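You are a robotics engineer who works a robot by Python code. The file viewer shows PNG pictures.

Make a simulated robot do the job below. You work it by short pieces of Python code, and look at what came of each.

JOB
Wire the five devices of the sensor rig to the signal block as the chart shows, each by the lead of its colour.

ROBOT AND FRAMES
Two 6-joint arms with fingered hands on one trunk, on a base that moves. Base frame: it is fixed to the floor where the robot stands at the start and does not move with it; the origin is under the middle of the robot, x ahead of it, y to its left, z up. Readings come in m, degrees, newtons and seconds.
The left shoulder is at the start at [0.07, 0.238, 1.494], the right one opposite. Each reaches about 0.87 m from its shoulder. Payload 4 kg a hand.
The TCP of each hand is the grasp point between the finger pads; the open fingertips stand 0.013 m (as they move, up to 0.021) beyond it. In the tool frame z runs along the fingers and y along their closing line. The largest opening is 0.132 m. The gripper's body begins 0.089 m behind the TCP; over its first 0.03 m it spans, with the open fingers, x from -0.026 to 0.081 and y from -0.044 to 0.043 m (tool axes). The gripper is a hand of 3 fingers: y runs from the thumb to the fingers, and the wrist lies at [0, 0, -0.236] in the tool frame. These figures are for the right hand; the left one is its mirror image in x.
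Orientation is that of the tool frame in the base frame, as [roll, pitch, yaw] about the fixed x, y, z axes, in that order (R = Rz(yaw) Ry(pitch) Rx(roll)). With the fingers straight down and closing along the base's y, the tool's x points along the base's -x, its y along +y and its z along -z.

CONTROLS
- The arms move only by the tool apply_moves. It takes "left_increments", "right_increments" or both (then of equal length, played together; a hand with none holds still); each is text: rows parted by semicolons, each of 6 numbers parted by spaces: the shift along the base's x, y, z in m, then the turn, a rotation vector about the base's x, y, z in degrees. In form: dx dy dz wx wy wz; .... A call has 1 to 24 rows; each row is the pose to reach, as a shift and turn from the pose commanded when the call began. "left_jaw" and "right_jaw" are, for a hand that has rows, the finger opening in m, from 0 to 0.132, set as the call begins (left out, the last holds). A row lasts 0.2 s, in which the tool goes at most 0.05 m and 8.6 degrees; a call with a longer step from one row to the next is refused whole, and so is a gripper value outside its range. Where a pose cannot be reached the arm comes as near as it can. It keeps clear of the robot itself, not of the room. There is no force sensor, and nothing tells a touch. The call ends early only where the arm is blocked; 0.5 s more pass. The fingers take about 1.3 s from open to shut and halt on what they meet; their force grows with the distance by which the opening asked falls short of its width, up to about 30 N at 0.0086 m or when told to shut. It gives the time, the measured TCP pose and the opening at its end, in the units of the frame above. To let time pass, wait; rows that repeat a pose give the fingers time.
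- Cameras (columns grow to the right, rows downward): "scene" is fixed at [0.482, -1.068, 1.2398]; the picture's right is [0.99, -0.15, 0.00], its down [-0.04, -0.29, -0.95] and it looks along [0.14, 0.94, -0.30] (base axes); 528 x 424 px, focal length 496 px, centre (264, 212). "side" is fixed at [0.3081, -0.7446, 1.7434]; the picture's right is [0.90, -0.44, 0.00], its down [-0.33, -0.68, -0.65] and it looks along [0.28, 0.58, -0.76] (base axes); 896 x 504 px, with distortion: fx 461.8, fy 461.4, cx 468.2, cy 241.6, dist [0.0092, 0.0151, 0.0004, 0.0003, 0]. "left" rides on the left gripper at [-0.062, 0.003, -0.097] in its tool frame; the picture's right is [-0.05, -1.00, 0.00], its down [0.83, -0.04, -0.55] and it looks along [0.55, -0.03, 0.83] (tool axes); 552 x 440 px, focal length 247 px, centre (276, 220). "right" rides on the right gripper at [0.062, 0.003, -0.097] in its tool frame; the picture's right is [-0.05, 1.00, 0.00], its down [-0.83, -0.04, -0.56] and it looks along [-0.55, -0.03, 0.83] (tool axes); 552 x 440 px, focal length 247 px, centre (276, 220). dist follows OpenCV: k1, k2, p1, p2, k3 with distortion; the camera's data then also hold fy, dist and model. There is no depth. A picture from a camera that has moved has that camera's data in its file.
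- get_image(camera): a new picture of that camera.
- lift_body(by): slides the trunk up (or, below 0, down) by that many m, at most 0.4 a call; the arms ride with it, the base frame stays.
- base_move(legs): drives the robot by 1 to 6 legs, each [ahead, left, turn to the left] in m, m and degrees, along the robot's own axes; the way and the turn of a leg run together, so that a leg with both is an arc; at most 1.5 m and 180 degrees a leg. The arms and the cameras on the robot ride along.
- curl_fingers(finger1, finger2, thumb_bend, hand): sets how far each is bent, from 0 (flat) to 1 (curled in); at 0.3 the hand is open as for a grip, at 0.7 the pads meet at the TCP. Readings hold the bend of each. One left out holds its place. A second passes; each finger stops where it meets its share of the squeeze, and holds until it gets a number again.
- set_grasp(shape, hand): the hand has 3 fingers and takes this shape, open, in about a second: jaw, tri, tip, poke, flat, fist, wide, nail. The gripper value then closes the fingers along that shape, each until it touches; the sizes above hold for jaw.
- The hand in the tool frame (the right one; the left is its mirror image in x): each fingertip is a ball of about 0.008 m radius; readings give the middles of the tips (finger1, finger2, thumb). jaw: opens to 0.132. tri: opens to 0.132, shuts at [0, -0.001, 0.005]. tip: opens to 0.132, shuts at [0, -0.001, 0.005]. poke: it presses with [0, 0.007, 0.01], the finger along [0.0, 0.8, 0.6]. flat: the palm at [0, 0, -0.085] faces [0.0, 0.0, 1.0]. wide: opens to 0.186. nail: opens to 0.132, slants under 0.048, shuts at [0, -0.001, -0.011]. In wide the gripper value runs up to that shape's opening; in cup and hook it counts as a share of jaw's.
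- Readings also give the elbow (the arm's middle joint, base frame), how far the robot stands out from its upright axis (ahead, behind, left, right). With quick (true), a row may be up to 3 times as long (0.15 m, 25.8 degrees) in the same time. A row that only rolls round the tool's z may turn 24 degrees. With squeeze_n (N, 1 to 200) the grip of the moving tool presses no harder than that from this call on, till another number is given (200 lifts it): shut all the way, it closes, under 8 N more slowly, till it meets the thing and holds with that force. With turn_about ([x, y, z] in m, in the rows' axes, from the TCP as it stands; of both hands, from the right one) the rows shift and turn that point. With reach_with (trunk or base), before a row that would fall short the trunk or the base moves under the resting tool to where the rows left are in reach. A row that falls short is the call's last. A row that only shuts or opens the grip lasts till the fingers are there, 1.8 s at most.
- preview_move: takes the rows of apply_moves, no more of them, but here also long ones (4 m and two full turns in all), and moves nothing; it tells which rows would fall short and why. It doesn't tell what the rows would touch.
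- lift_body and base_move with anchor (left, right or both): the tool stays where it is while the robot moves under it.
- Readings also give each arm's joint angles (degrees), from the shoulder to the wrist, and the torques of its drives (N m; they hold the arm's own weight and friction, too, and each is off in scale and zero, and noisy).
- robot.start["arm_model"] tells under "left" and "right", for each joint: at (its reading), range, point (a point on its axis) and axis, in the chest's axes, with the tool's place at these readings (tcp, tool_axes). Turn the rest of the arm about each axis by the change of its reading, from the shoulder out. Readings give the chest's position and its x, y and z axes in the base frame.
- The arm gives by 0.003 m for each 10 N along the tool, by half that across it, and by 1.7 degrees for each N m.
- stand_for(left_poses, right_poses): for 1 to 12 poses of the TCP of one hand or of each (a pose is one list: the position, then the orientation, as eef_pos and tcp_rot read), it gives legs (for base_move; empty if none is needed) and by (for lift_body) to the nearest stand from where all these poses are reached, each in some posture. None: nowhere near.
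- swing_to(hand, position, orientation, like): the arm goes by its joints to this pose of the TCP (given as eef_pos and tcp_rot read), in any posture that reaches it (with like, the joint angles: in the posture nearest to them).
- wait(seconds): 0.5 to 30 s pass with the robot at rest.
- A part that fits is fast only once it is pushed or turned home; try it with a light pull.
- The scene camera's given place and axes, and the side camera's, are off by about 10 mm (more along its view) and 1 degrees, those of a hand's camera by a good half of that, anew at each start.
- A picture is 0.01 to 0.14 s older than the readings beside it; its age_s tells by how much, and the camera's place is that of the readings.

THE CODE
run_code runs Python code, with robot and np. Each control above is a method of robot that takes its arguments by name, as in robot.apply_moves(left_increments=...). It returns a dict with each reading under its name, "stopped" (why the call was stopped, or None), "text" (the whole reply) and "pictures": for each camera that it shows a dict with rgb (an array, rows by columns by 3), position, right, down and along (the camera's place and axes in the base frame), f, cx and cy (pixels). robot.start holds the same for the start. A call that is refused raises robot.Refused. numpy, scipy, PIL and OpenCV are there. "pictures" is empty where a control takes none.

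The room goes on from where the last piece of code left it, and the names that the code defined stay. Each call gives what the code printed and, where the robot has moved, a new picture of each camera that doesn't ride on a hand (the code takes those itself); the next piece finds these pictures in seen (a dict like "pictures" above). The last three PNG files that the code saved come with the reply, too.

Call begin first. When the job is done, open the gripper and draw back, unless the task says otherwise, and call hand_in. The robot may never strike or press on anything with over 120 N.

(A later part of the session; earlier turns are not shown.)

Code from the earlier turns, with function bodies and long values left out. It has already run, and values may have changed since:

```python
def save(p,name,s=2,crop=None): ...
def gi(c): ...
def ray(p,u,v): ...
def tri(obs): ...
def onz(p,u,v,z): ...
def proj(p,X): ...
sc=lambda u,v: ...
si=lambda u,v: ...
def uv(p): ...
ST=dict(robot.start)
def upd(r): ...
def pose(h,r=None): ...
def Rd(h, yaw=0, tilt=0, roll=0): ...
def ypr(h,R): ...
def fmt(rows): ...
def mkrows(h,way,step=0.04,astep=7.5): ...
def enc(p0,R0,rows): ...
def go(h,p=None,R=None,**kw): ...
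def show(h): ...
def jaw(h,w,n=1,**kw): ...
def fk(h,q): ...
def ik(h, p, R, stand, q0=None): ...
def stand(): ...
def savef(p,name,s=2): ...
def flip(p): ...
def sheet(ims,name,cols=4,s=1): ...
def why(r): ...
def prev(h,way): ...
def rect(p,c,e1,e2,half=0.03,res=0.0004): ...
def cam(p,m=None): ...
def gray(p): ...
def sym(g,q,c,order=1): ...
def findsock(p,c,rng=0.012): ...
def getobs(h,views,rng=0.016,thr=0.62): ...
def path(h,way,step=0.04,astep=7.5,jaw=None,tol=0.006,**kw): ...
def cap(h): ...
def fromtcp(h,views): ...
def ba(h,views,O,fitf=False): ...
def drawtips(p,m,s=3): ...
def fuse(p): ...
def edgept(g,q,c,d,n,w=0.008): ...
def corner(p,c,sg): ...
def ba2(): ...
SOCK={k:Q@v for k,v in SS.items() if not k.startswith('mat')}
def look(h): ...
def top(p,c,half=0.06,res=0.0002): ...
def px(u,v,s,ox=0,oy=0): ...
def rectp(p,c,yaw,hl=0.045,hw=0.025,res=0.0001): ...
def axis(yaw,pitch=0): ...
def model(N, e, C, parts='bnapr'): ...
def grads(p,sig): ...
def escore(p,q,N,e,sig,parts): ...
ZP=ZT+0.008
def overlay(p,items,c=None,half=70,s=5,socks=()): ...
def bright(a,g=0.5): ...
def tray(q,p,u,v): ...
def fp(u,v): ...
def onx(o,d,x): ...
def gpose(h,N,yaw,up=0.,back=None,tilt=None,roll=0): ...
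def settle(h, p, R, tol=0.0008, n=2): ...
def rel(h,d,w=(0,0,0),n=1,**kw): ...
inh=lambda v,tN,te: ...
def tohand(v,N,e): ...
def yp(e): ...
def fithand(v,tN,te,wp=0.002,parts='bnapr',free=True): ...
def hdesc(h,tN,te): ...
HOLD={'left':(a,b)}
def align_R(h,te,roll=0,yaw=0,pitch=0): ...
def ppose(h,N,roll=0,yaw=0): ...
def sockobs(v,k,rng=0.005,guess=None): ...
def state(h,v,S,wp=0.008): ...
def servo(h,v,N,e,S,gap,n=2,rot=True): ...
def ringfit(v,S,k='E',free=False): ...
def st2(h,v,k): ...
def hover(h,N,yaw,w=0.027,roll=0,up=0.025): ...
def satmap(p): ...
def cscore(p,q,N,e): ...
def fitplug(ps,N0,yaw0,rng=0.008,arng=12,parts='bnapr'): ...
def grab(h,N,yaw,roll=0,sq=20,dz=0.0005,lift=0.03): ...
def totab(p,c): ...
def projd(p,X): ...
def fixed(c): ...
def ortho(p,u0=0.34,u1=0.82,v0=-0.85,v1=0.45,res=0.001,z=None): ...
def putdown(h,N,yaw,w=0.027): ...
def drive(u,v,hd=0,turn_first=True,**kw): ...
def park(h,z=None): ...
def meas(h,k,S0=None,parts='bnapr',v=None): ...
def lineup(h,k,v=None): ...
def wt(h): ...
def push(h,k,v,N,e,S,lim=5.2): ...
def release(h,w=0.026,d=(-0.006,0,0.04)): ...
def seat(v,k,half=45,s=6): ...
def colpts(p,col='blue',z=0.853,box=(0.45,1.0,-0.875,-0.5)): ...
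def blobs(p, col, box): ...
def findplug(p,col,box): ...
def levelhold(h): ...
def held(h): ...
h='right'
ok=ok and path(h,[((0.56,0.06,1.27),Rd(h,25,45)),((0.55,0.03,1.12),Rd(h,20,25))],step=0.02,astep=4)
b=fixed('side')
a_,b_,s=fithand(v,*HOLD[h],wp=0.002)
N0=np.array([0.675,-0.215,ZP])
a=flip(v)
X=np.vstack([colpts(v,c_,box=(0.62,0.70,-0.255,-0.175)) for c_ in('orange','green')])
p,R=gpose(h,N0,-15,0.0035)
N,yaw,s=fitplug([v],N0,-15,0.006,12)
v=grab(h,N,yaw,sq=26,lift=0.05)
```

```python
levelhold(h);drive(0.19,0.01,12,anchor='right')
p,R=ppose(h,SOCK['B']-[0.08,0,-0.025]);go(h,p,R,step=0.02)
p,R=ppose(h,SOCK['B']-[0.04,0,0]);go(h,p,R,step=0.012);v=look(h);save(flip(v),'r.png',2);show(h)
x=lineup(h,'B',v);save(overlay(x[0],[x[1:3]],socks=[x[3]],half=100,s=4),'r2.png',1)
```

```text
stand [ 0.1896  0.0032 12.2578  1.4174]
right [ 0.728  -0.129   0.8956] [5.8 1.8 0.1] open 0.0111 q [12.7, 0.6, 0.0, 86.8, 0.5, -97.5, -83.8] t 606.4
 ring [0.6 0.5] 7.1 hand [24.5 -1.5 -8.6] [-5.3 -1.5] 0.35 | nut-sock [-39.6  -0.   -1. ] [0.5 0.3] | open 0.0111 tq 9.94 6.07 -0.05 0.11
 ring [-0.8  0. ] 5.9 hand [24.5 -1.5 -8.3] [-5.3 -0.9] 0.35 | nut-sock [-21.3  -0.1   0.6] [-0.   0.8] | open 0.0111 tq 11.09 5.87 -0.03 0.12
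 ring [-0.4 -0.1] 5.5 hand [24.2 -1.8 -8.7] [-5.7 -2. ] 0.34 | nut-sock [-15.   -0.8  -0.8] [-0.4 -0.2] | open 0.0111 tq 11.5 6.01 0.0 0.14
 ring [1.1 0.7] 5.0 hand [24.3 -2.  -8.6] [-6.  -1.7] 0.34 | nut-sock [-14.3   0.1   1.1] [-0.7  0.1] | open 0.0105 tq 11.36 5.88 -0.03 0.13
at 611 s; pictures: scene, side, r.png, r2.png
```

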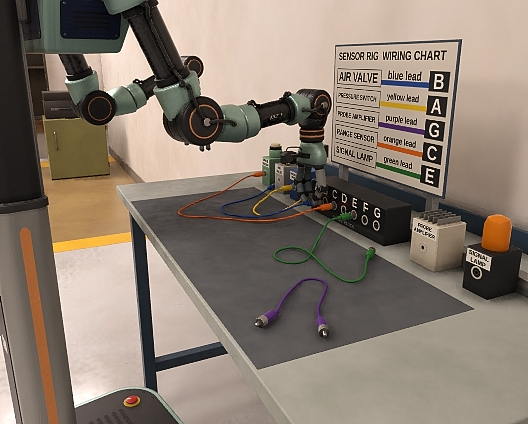

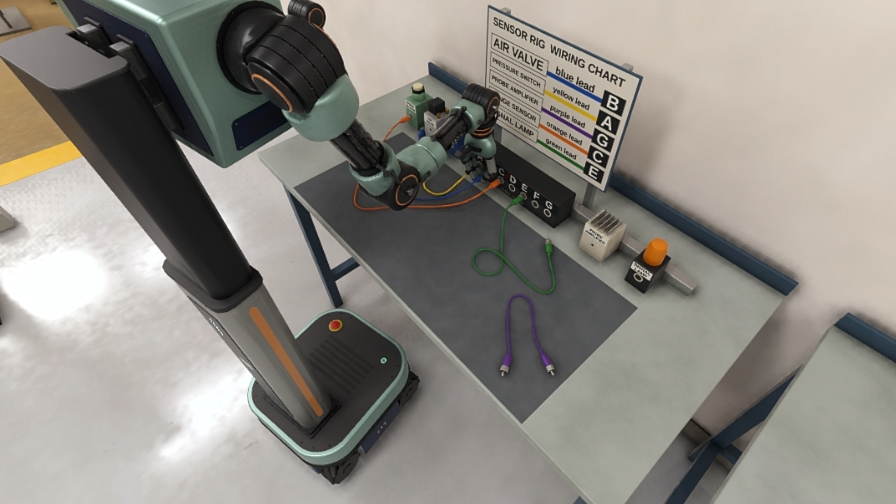

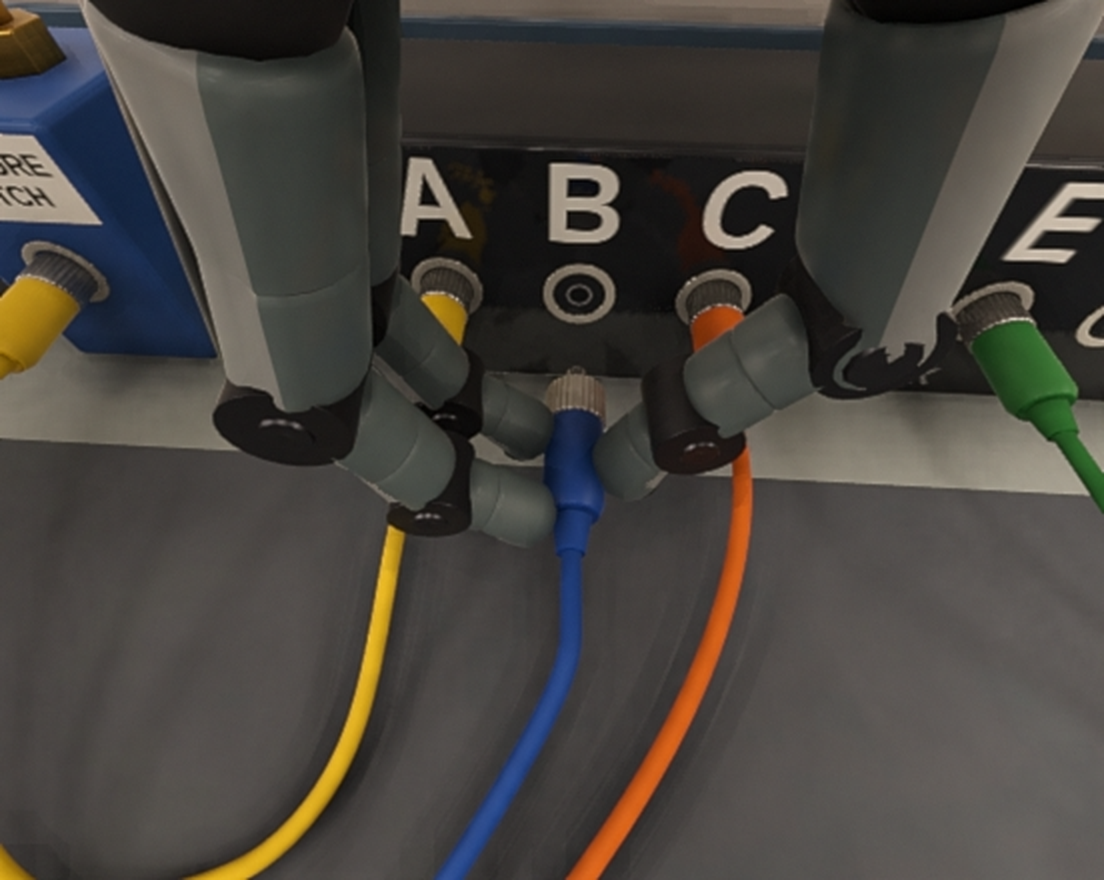

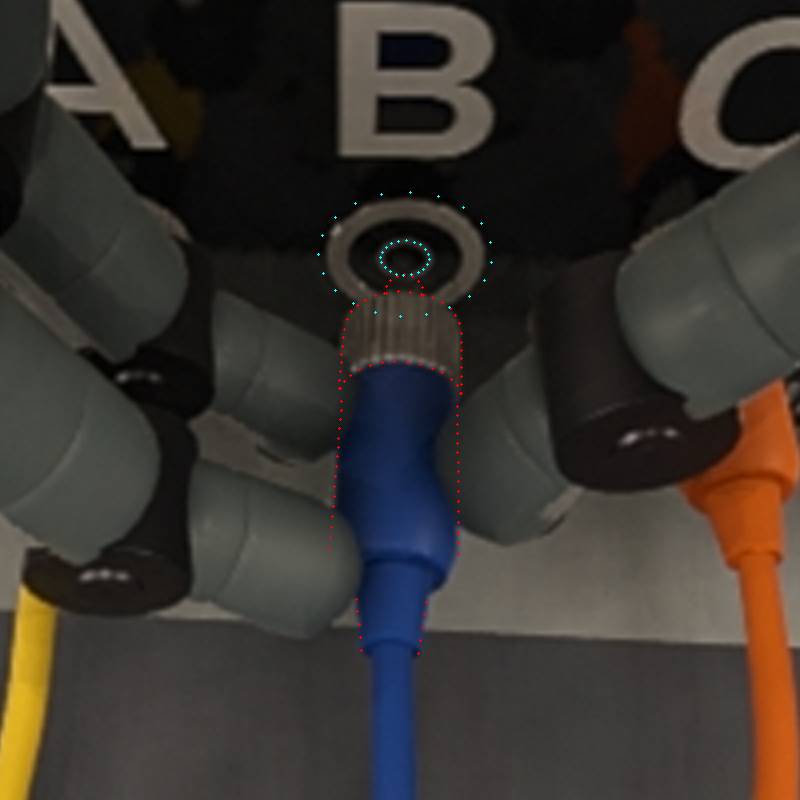

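```python
ok=push(h,'B',*x,lim=4.8)
```

```text
ring [-0.1  0.6] 4.5 hand [24.1 -2.3 -8.4] [-6.6 -1.4] 0.34 | nut-sock [-7.3  0.1  0.2] [-1.3  0. ] | open 0.0103 tq 13.06 6.24 -0.12 1.06
 ring [0.2 0.7] 4.1 hand [23.9 -2.6 -8.2] [-7.2 -0.8] 0.33 | nut-sock [-4.5  0.1 -0.7] [-1.9  0.4] | open 0.0104 tq 15.69 7.53 -0.27 2.36
 ring [0.4 1. ] 3.1 hand [23.8 -2.8 -8.6] [-7.5 -1.8] 0.31 | nut-sock [-1.1 -0.1 -0. ] [-2.2 -0.7] | open 0.0104 tq 15.83 7.59 -0.28 2.39
 ring [0.6 1. ] 3.0 hand [23.6 -2.4 -8.9] [-6.9 -2.5] 0.30 | nut-sock [-1.3  0.  -0.1] [-1.6 -1.4] | open 0.0104 tq 16.33 7.51 -0.51 2.51
over 0.006832028505775852
 ring [ 0.5 -0.2] 2.9 hand [24.1 -2.7 -7.7] [-7.1  0.2] 0.28 | nut-sock [-0.4 -0.1  1.2] [-2.   1.8] | open 0.0104 tq 12.54 6.29 0.27 0.58
 ring [1.  0.3] 3.2 hand [24.3 -2.9 -8.2] [-7.6 -0.6] 0.29 | nut-sock [-1.1 -0.   1.7] [-2.4  1.1] | open 0.0104 tq 9.46 5.2 0.57 -1.07
unloaded -0.7
HOME
at 621 s; pictures: scene, side, g.png
```

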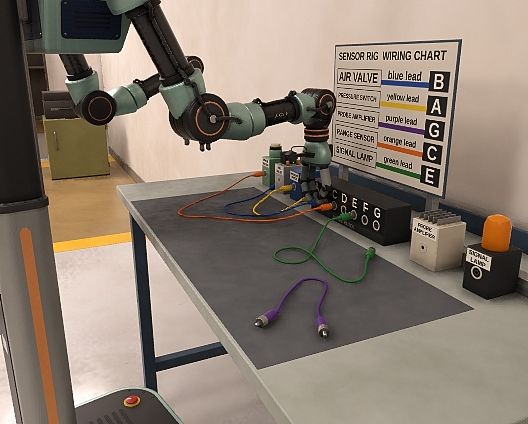

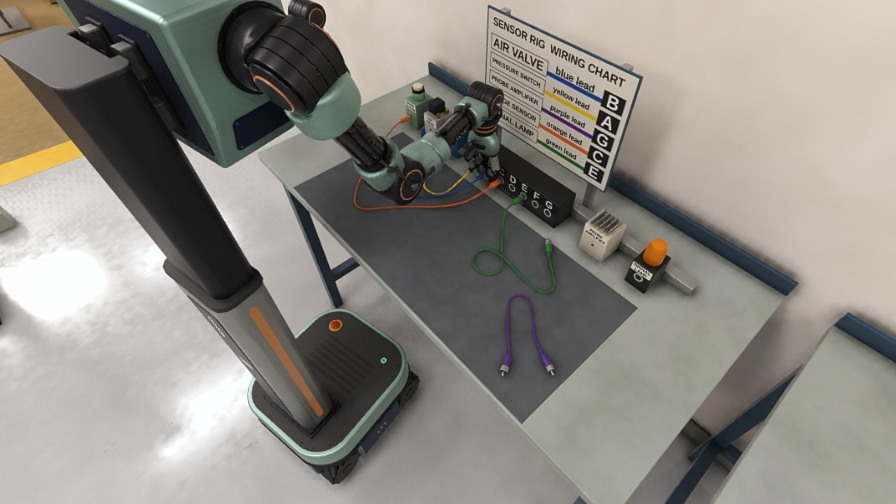

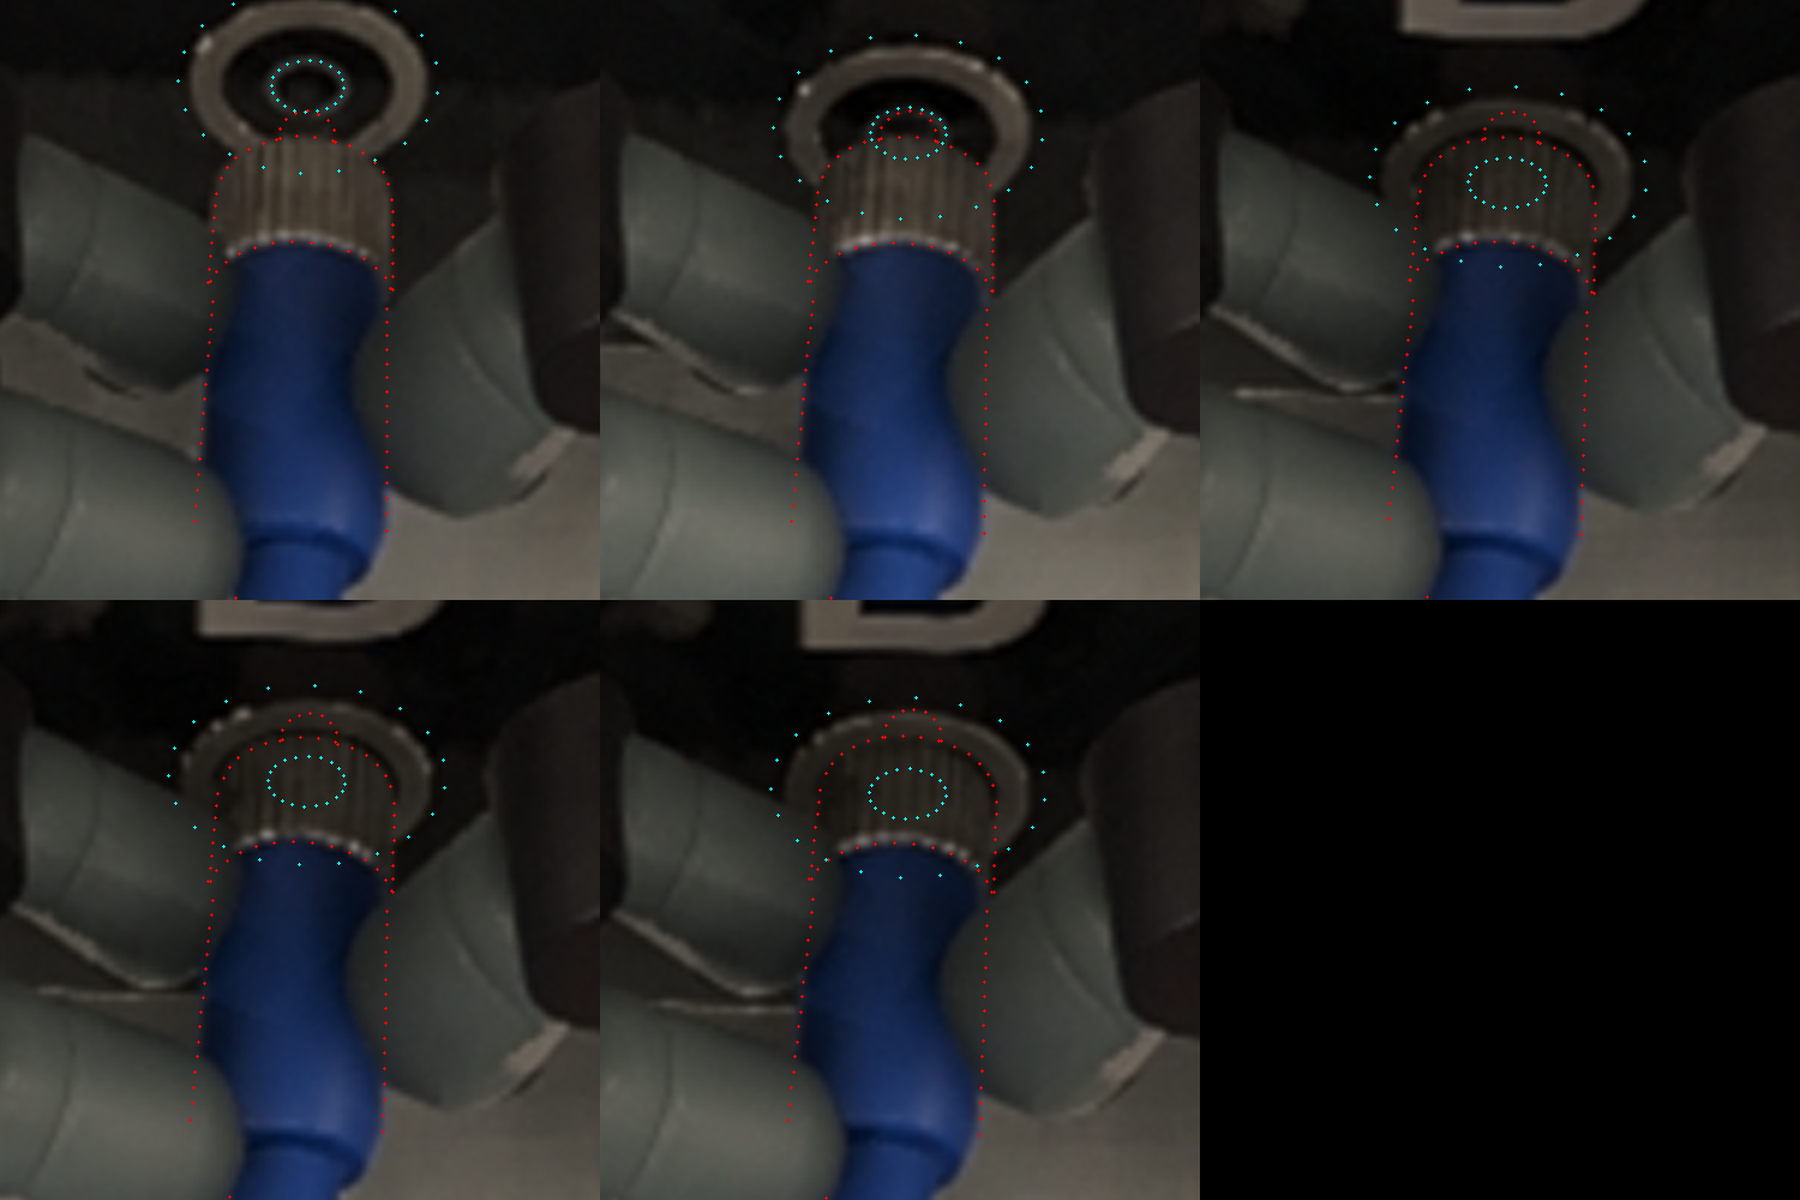

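```python
rel(h,(0.0105,0,0),n=5);x=meas(h,'B',parts='bnar');rel(h,(-0.0092,0,0),n=5);x=meas(h,'B',parts='bnar')
release(h,w=0.023,d=(-0.003,0,0.04))
go(h,(0.725,-0.128,0.955),Rd(h,0,3),jaw=0.12);va=look(h)
sheet([seat(va,k,half=35) for k in'ABC'],'r.png',3,1.5);park(h)
drive(0.17,-0.20,0,False)
h='left';go(h,(0.64,0.07,0.96),Rd(h,10,3),jaw=0.10);G1=look(h);save(ortho(G1,0.5,0.85,-0.15,0.3,0.0005),'l.png',1);save(flip(G1),'l2.png',2)
```

```text
ring [0.6 0.9] 3.0 hand [23.4 -2.3 -8.4] [-7.2 -1.3] 0.28 | nut-sock [-0.9  0.5  0.3] [-1.9 -0.5] | open 0.0105 tq 18.66 8.31 -0.35 4.09
 ring [ 1.4 -0. ] 2.8 hand [24.1 -2.8 -7.9] [-7.7  0. ] 0.27 | nut-sock [-1.2 -0.1  1.9] [-2.5  1.7] | open 0.0105 tq 11.38 5.7 0.0 0.06
A seat: gap -0.9 mm yaw 0.1 pitch 5.7 score 0.62 [-0.   0.7  0. ]
B seat: gap -1.3 mm yaw -1.5 pitch 7.5 score 0.50 [-0.   0.5  0. ]
C seat: gap -0.9 mm yaw 0.9 pitch 4.3 score 0.59 [-0.1  0.5  0. ]
stand [ 0.1704 -0.202  -0.5422  1.4172]
at 633 s; pictures: scene, side, r.png, l.png, l2.png
```

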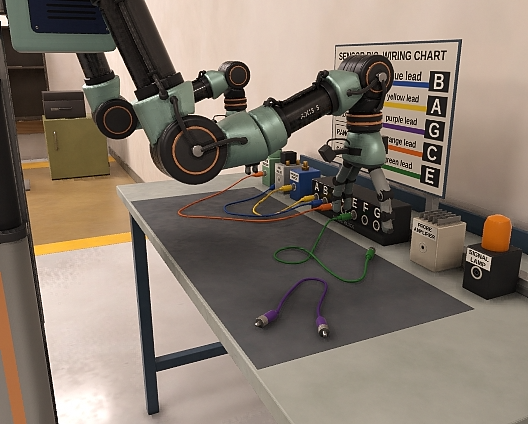

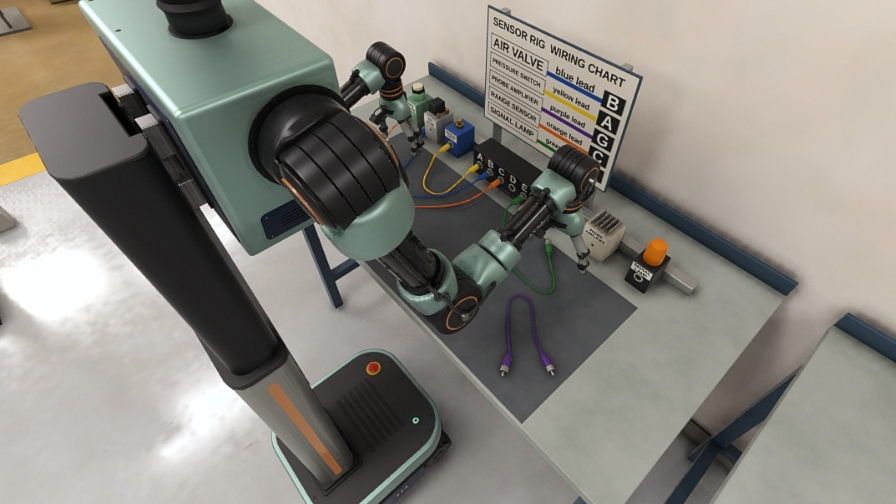

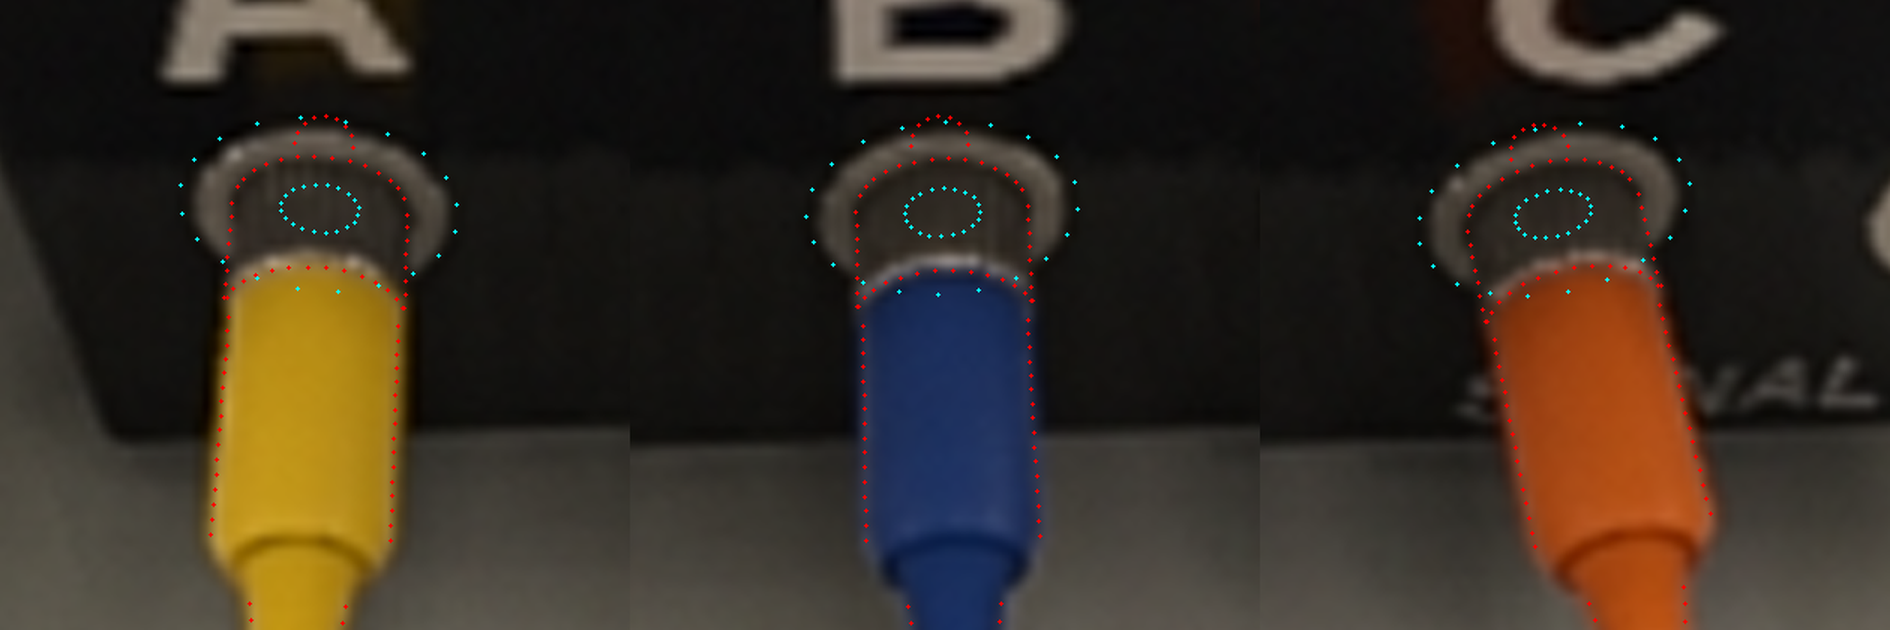

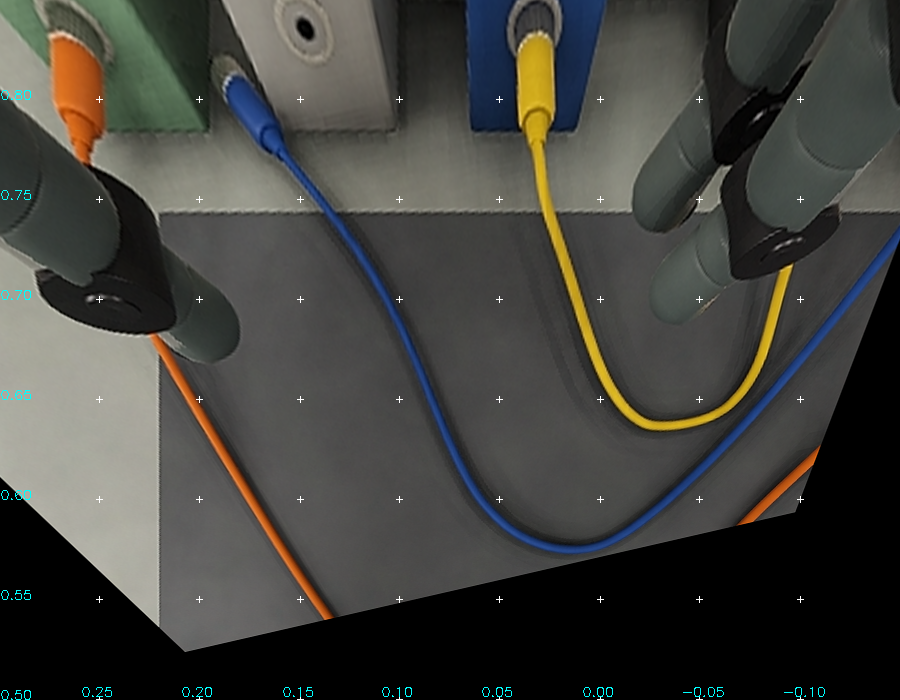

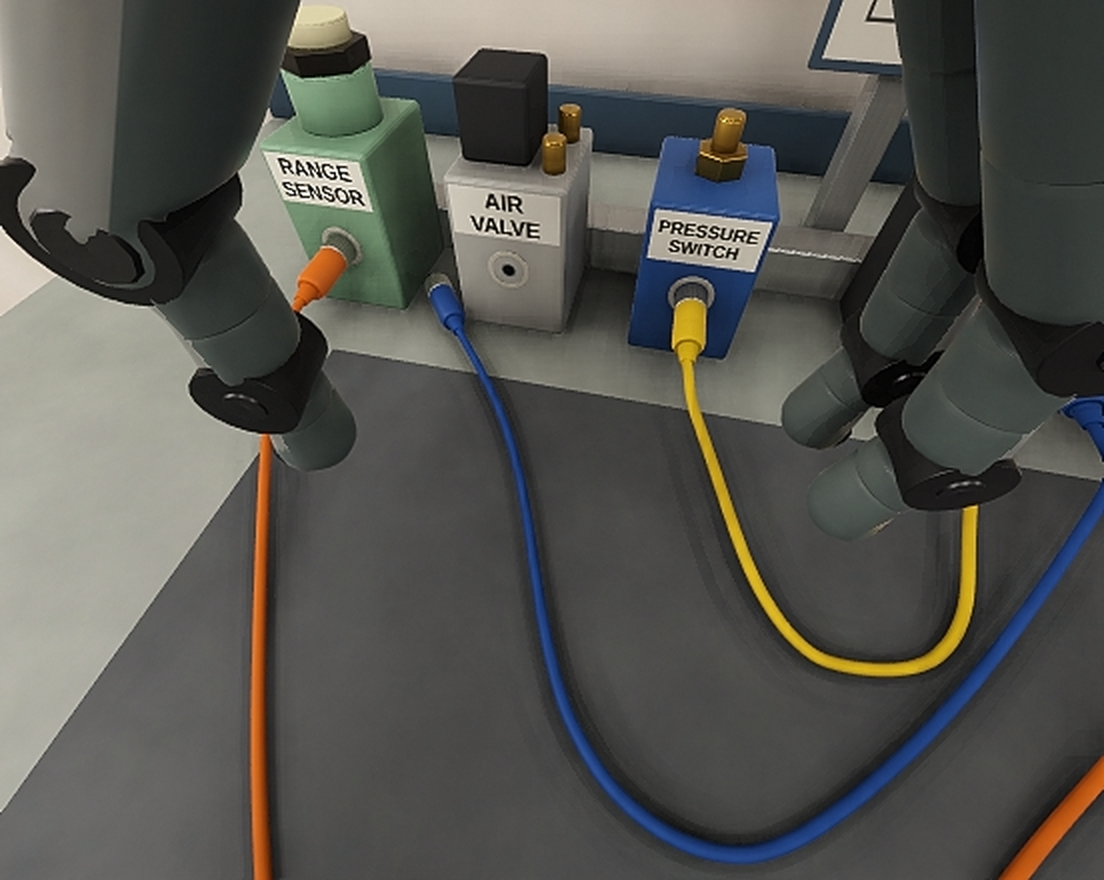

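```python
show('left'); show('right'); print(stand())
v=look('left'); save(v['rgb'],'a.png',2)
s=fixed('side'); save(s['rgb'],'b.png',2)
```

```text
left [0.64   0.0698 0.9601] [10.2  3.2 -0.1] open 0.0993 q [9.1, 6.6, 0.0, 102.9, 6.4, -108.7, -78.1] t 633.4
right [ 0.6559 -0.4715  0.9723] [-0.5  2.9 -0.1] open 0.1172 q [13.2, 6.1, 0.0, 99.8, 6.3, -109.9, -88.8] t 633.4
(np.float64(0.17036871628137973), np.float64(-0.2020563053028406), np.float64(-0.5421872995863524), 1.4164)
at 634 s; pictures: scene, side, a.png, b.png
```

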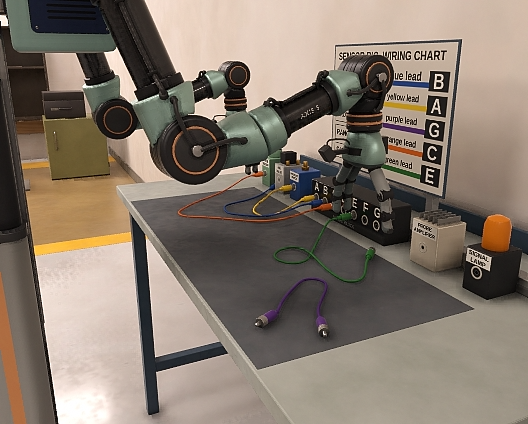

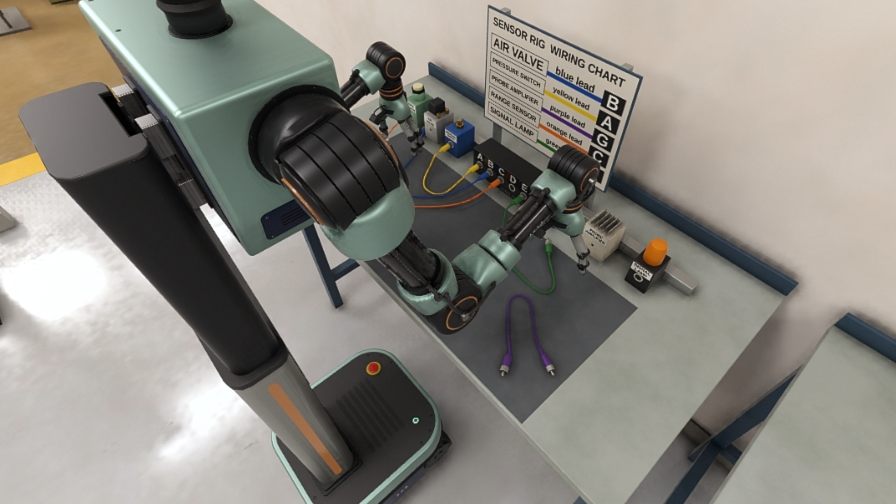

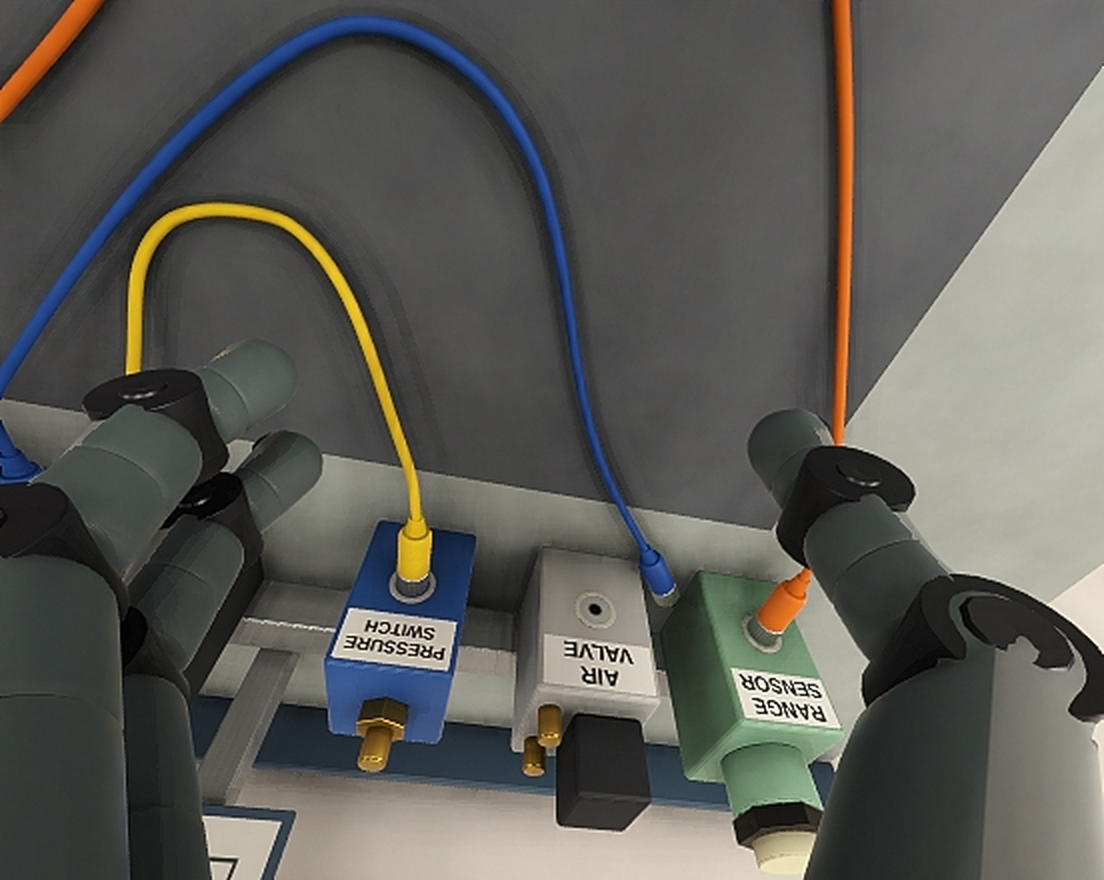

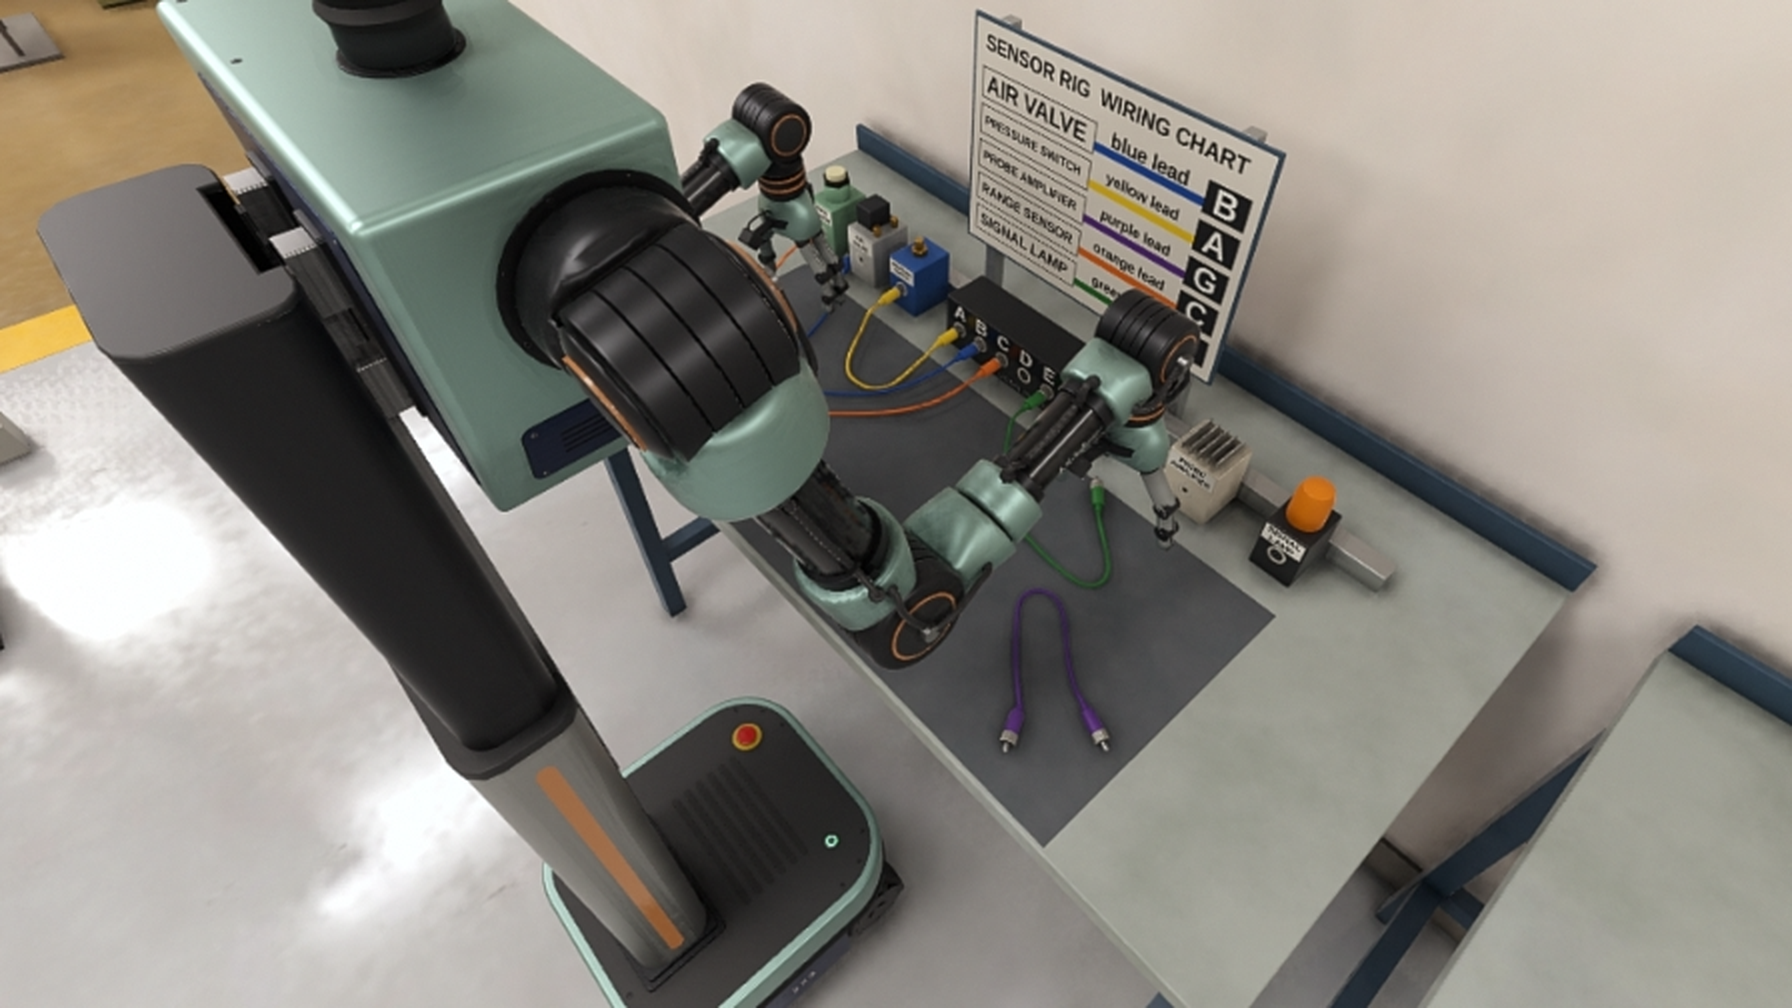

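```python
o=ortho(v,0.5,0.88,-0.15,0.3,0.0005); save(o,'a.png',1)
```

```text
at 634 s; pictures: a.png
```

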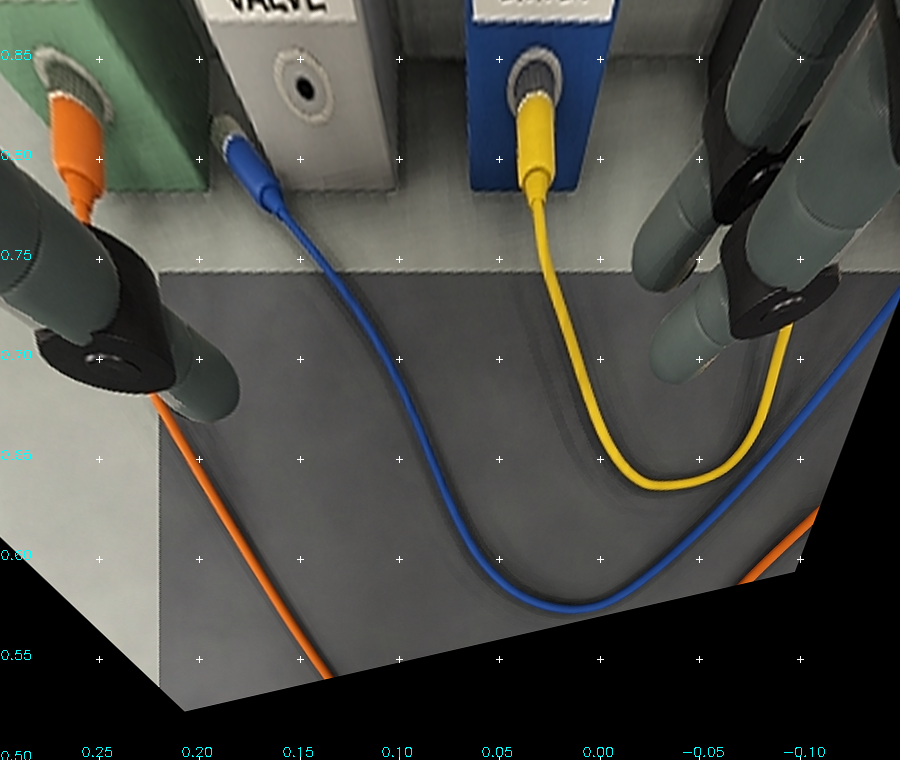

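```python
h='left'
drive(0.13,-0.20,0)
st=stand()
for p in [(0.612,0.03,0.864),(0.52,0.04,0.864),(0.612,0.03,0.90)]:
    print(ik(h,p,Rd(h,20,3),st))
ok=path(h,[((0.612,0.03,0.93),Rd(h,20,3)),((0.612,0.03,0.885),Rd(h,20,3))],jaw=0.010,step=0.03)
v=look(h);show(h)
sheet([flip(v),ortho(v,0.5,0.88,-0.15,0.3,0.00085)[:440,:552]],'a.png',2,1.5) if False else save(flip(v),'a.png',1.5)
save(ortho(v,0.5,0.88,-0.15,0.3,0.0006),'b.png',1)
```

```text
stand [ 0.1254 -0.1963 -0.6422  1.4169]
(array([ 11.,  -2.,   0.,  83.,  -3., -91., -69.]), np.float64(0.0), array([0.28, 0.03, 1.11]))
(array([ -6.,  -1.,   0., 102.,  -2., -93., -70.]), np.float64(0.0), array([0.19, 0.04, 1.1 ]))
(array([ 11.,  -2.,   0.,  90.,  -3., -98., -70.]), np.float64(0.0), array([0.28, 0.03, 1.11]))
left [0.6112 0.0302 0.8814] [19.9  2.8 -0.1] open 0.0166 q [9.2, -1.9, 0.0, 88.8, -2.8, -95.3, -69.7] t 637.2
at 637 s; pictures: scene, side, a.png, b.png
```

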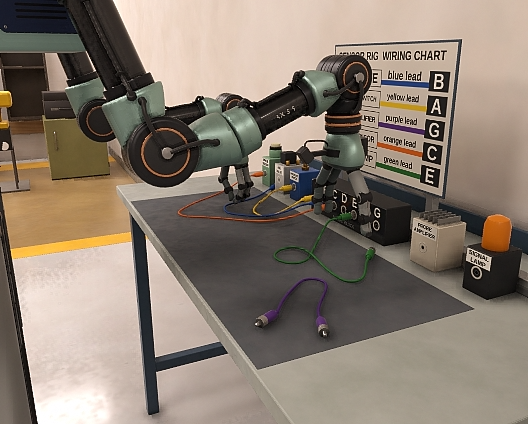

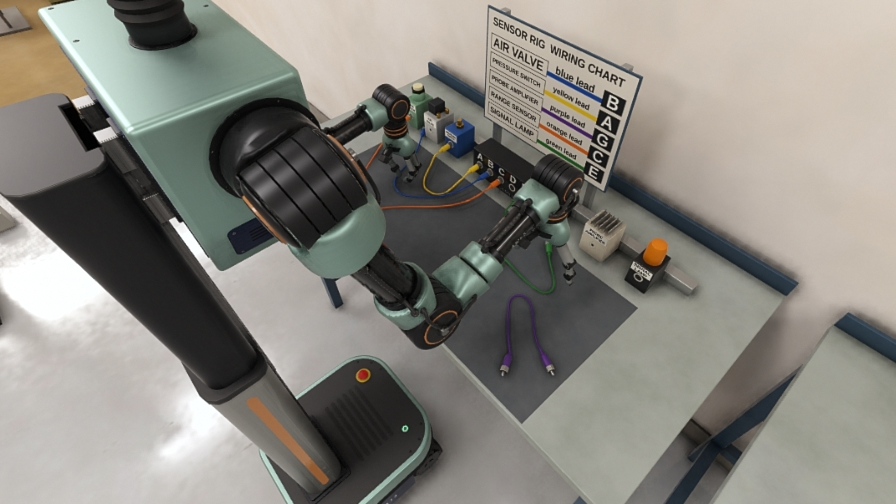

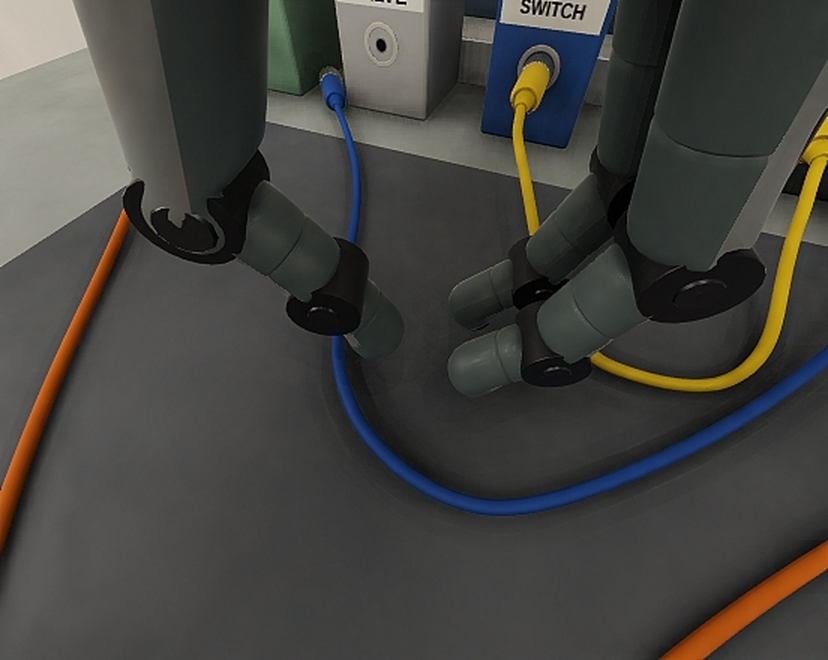

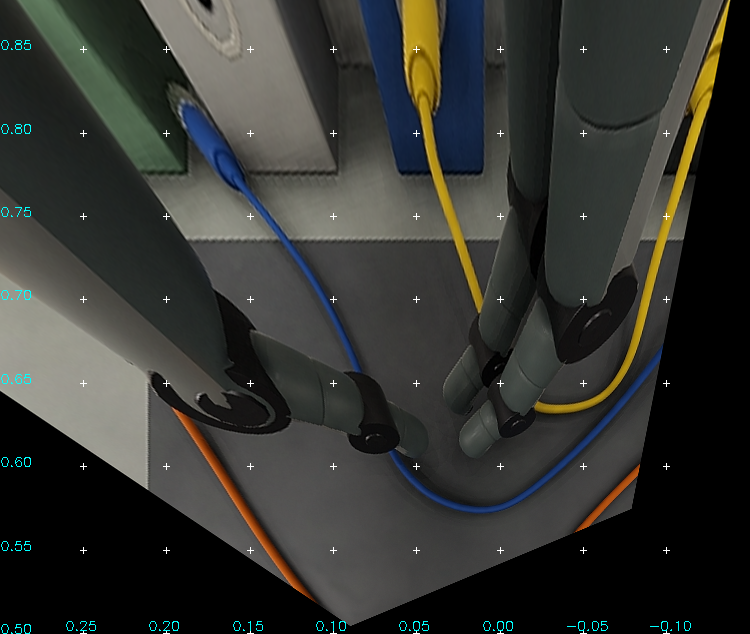

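```python
p=pose(h)[0]; rel(h,(-0.004,0,0.864-p[2]),n=3); v=look(h); show(h); print(ST[h+'_joint torques'])
ims=[flip(v)]
rel(h,(-0.05,0.0,0),n=7); v=look(h); ims.append(flip(v)); show(h)
rel(h,(-0.03,0.005,0),n=6); v=look(h); ims.append(flip(v)); show(h)
sheet(ims,'a.png',3,1.15)
save(ortho(v,0.45,0.88,-0.15,0.3,0.0006),'b.png',1)
```

```text
left [0.6081 0.0302 0.8659] [19.9  2.8 -0.1] open 0.0094 q [8.7, -1.9, 0.0, 86.5, -2.8, -92.3, -69.6] t 639.0
[12.88, -0.56, -0.51, 5.62, -0.05, 0.36, -0.33]
left [0.5622 0.0308 0.8667] [20.   2.9 -0. ] open 0.0109 q [0.1, -2.3, 0.0, 96.5, -3.2, -93.8, -69.9] t 641.3
left [0.5287 0.0359 0.8668] [20.1  2.7 -0. ] open 0.0089 q [-5.4, -1.6, 0.0, 102.4, -2.6, -94.3, -70.1] t 643.5
at 644 s; pictures: scene, side, a.png, b.png
```

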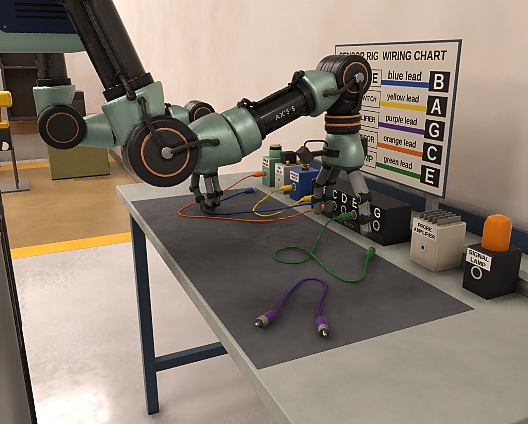

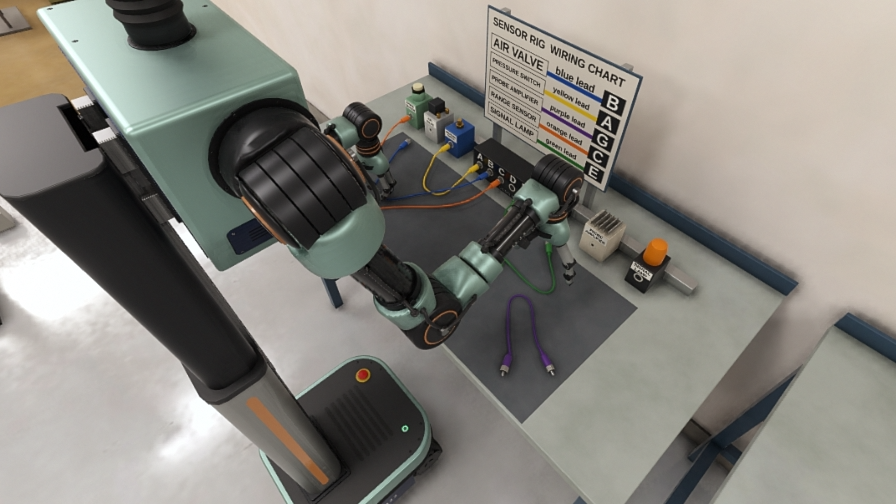

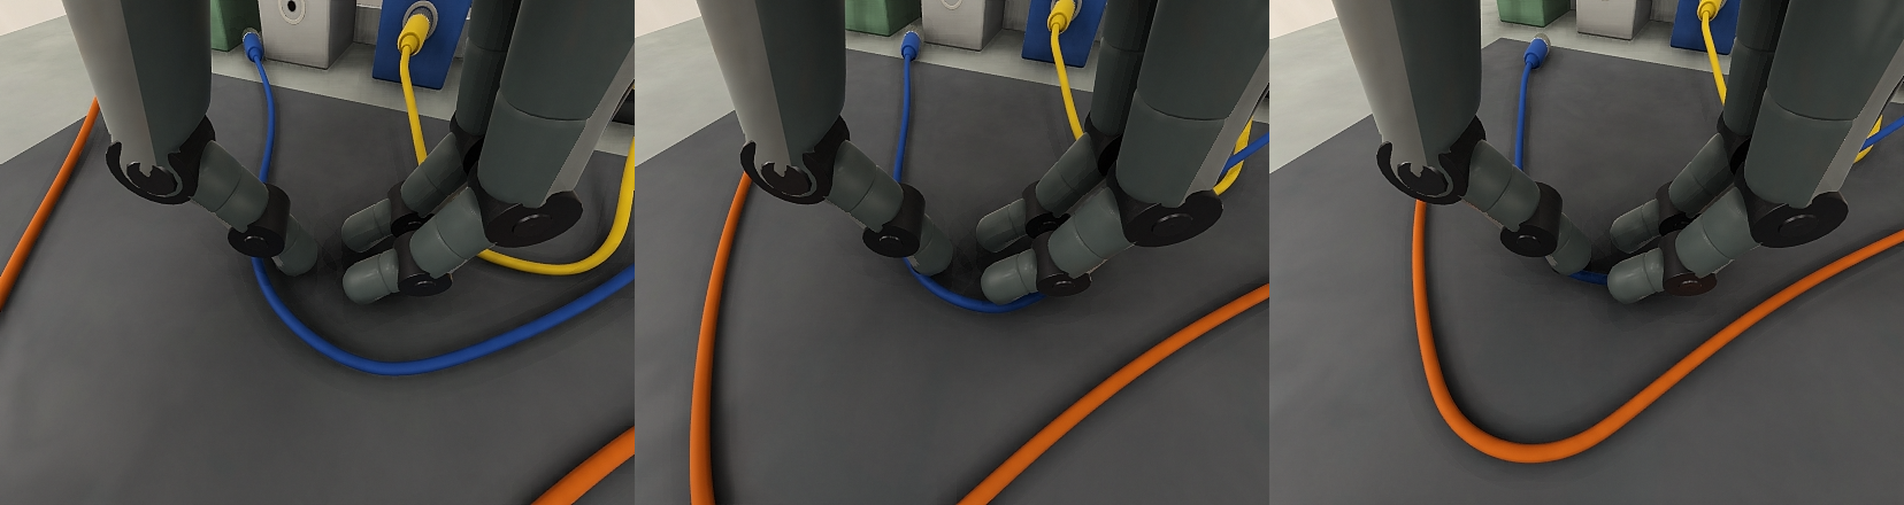

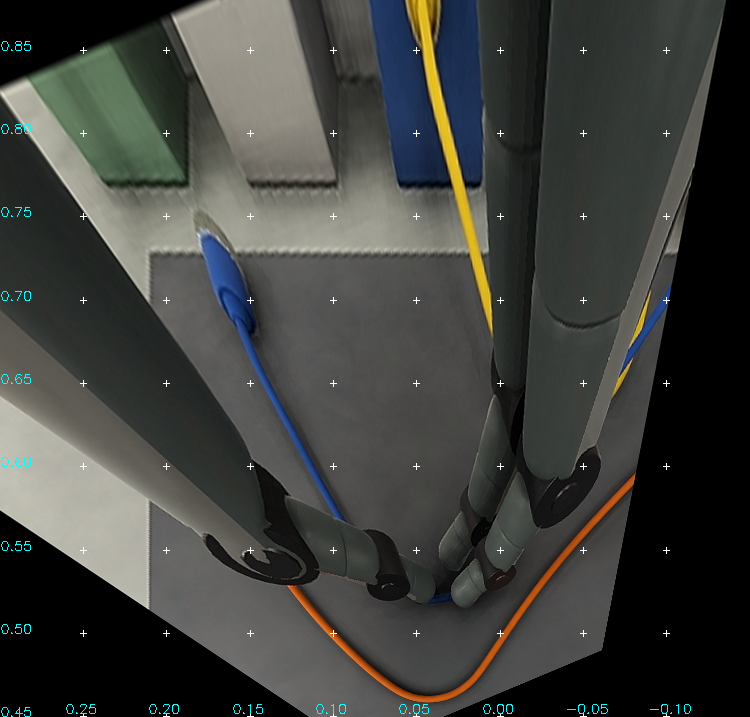

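```python
rel(h,(0.002,0,0.015),n=4); rel(h,(0.0,0,0.03),n=2)
ok=go(h,(0.66,0.12,0.94),Rd(h,15,3),jaw=0.06)
v=look(h); show(h)
print(findplug(v,'blue',(0.6,0.86,0.05,0.3)))
save(flip(v),'a.png',1.5)
save(ortho(v,0.5,0.88,-0.1,0.35,0.0006),'b.png',1)
```

```text
left [0.6601 0.1237 0.9383] [15.   3.   0.1] open 0.0591 q [18.9, 12.4, 0.0, 84.4, 11.2, -100.3, -76.0] t 648.0
[]
at 648 s; pictures: scene, side, a.png, b.png
```

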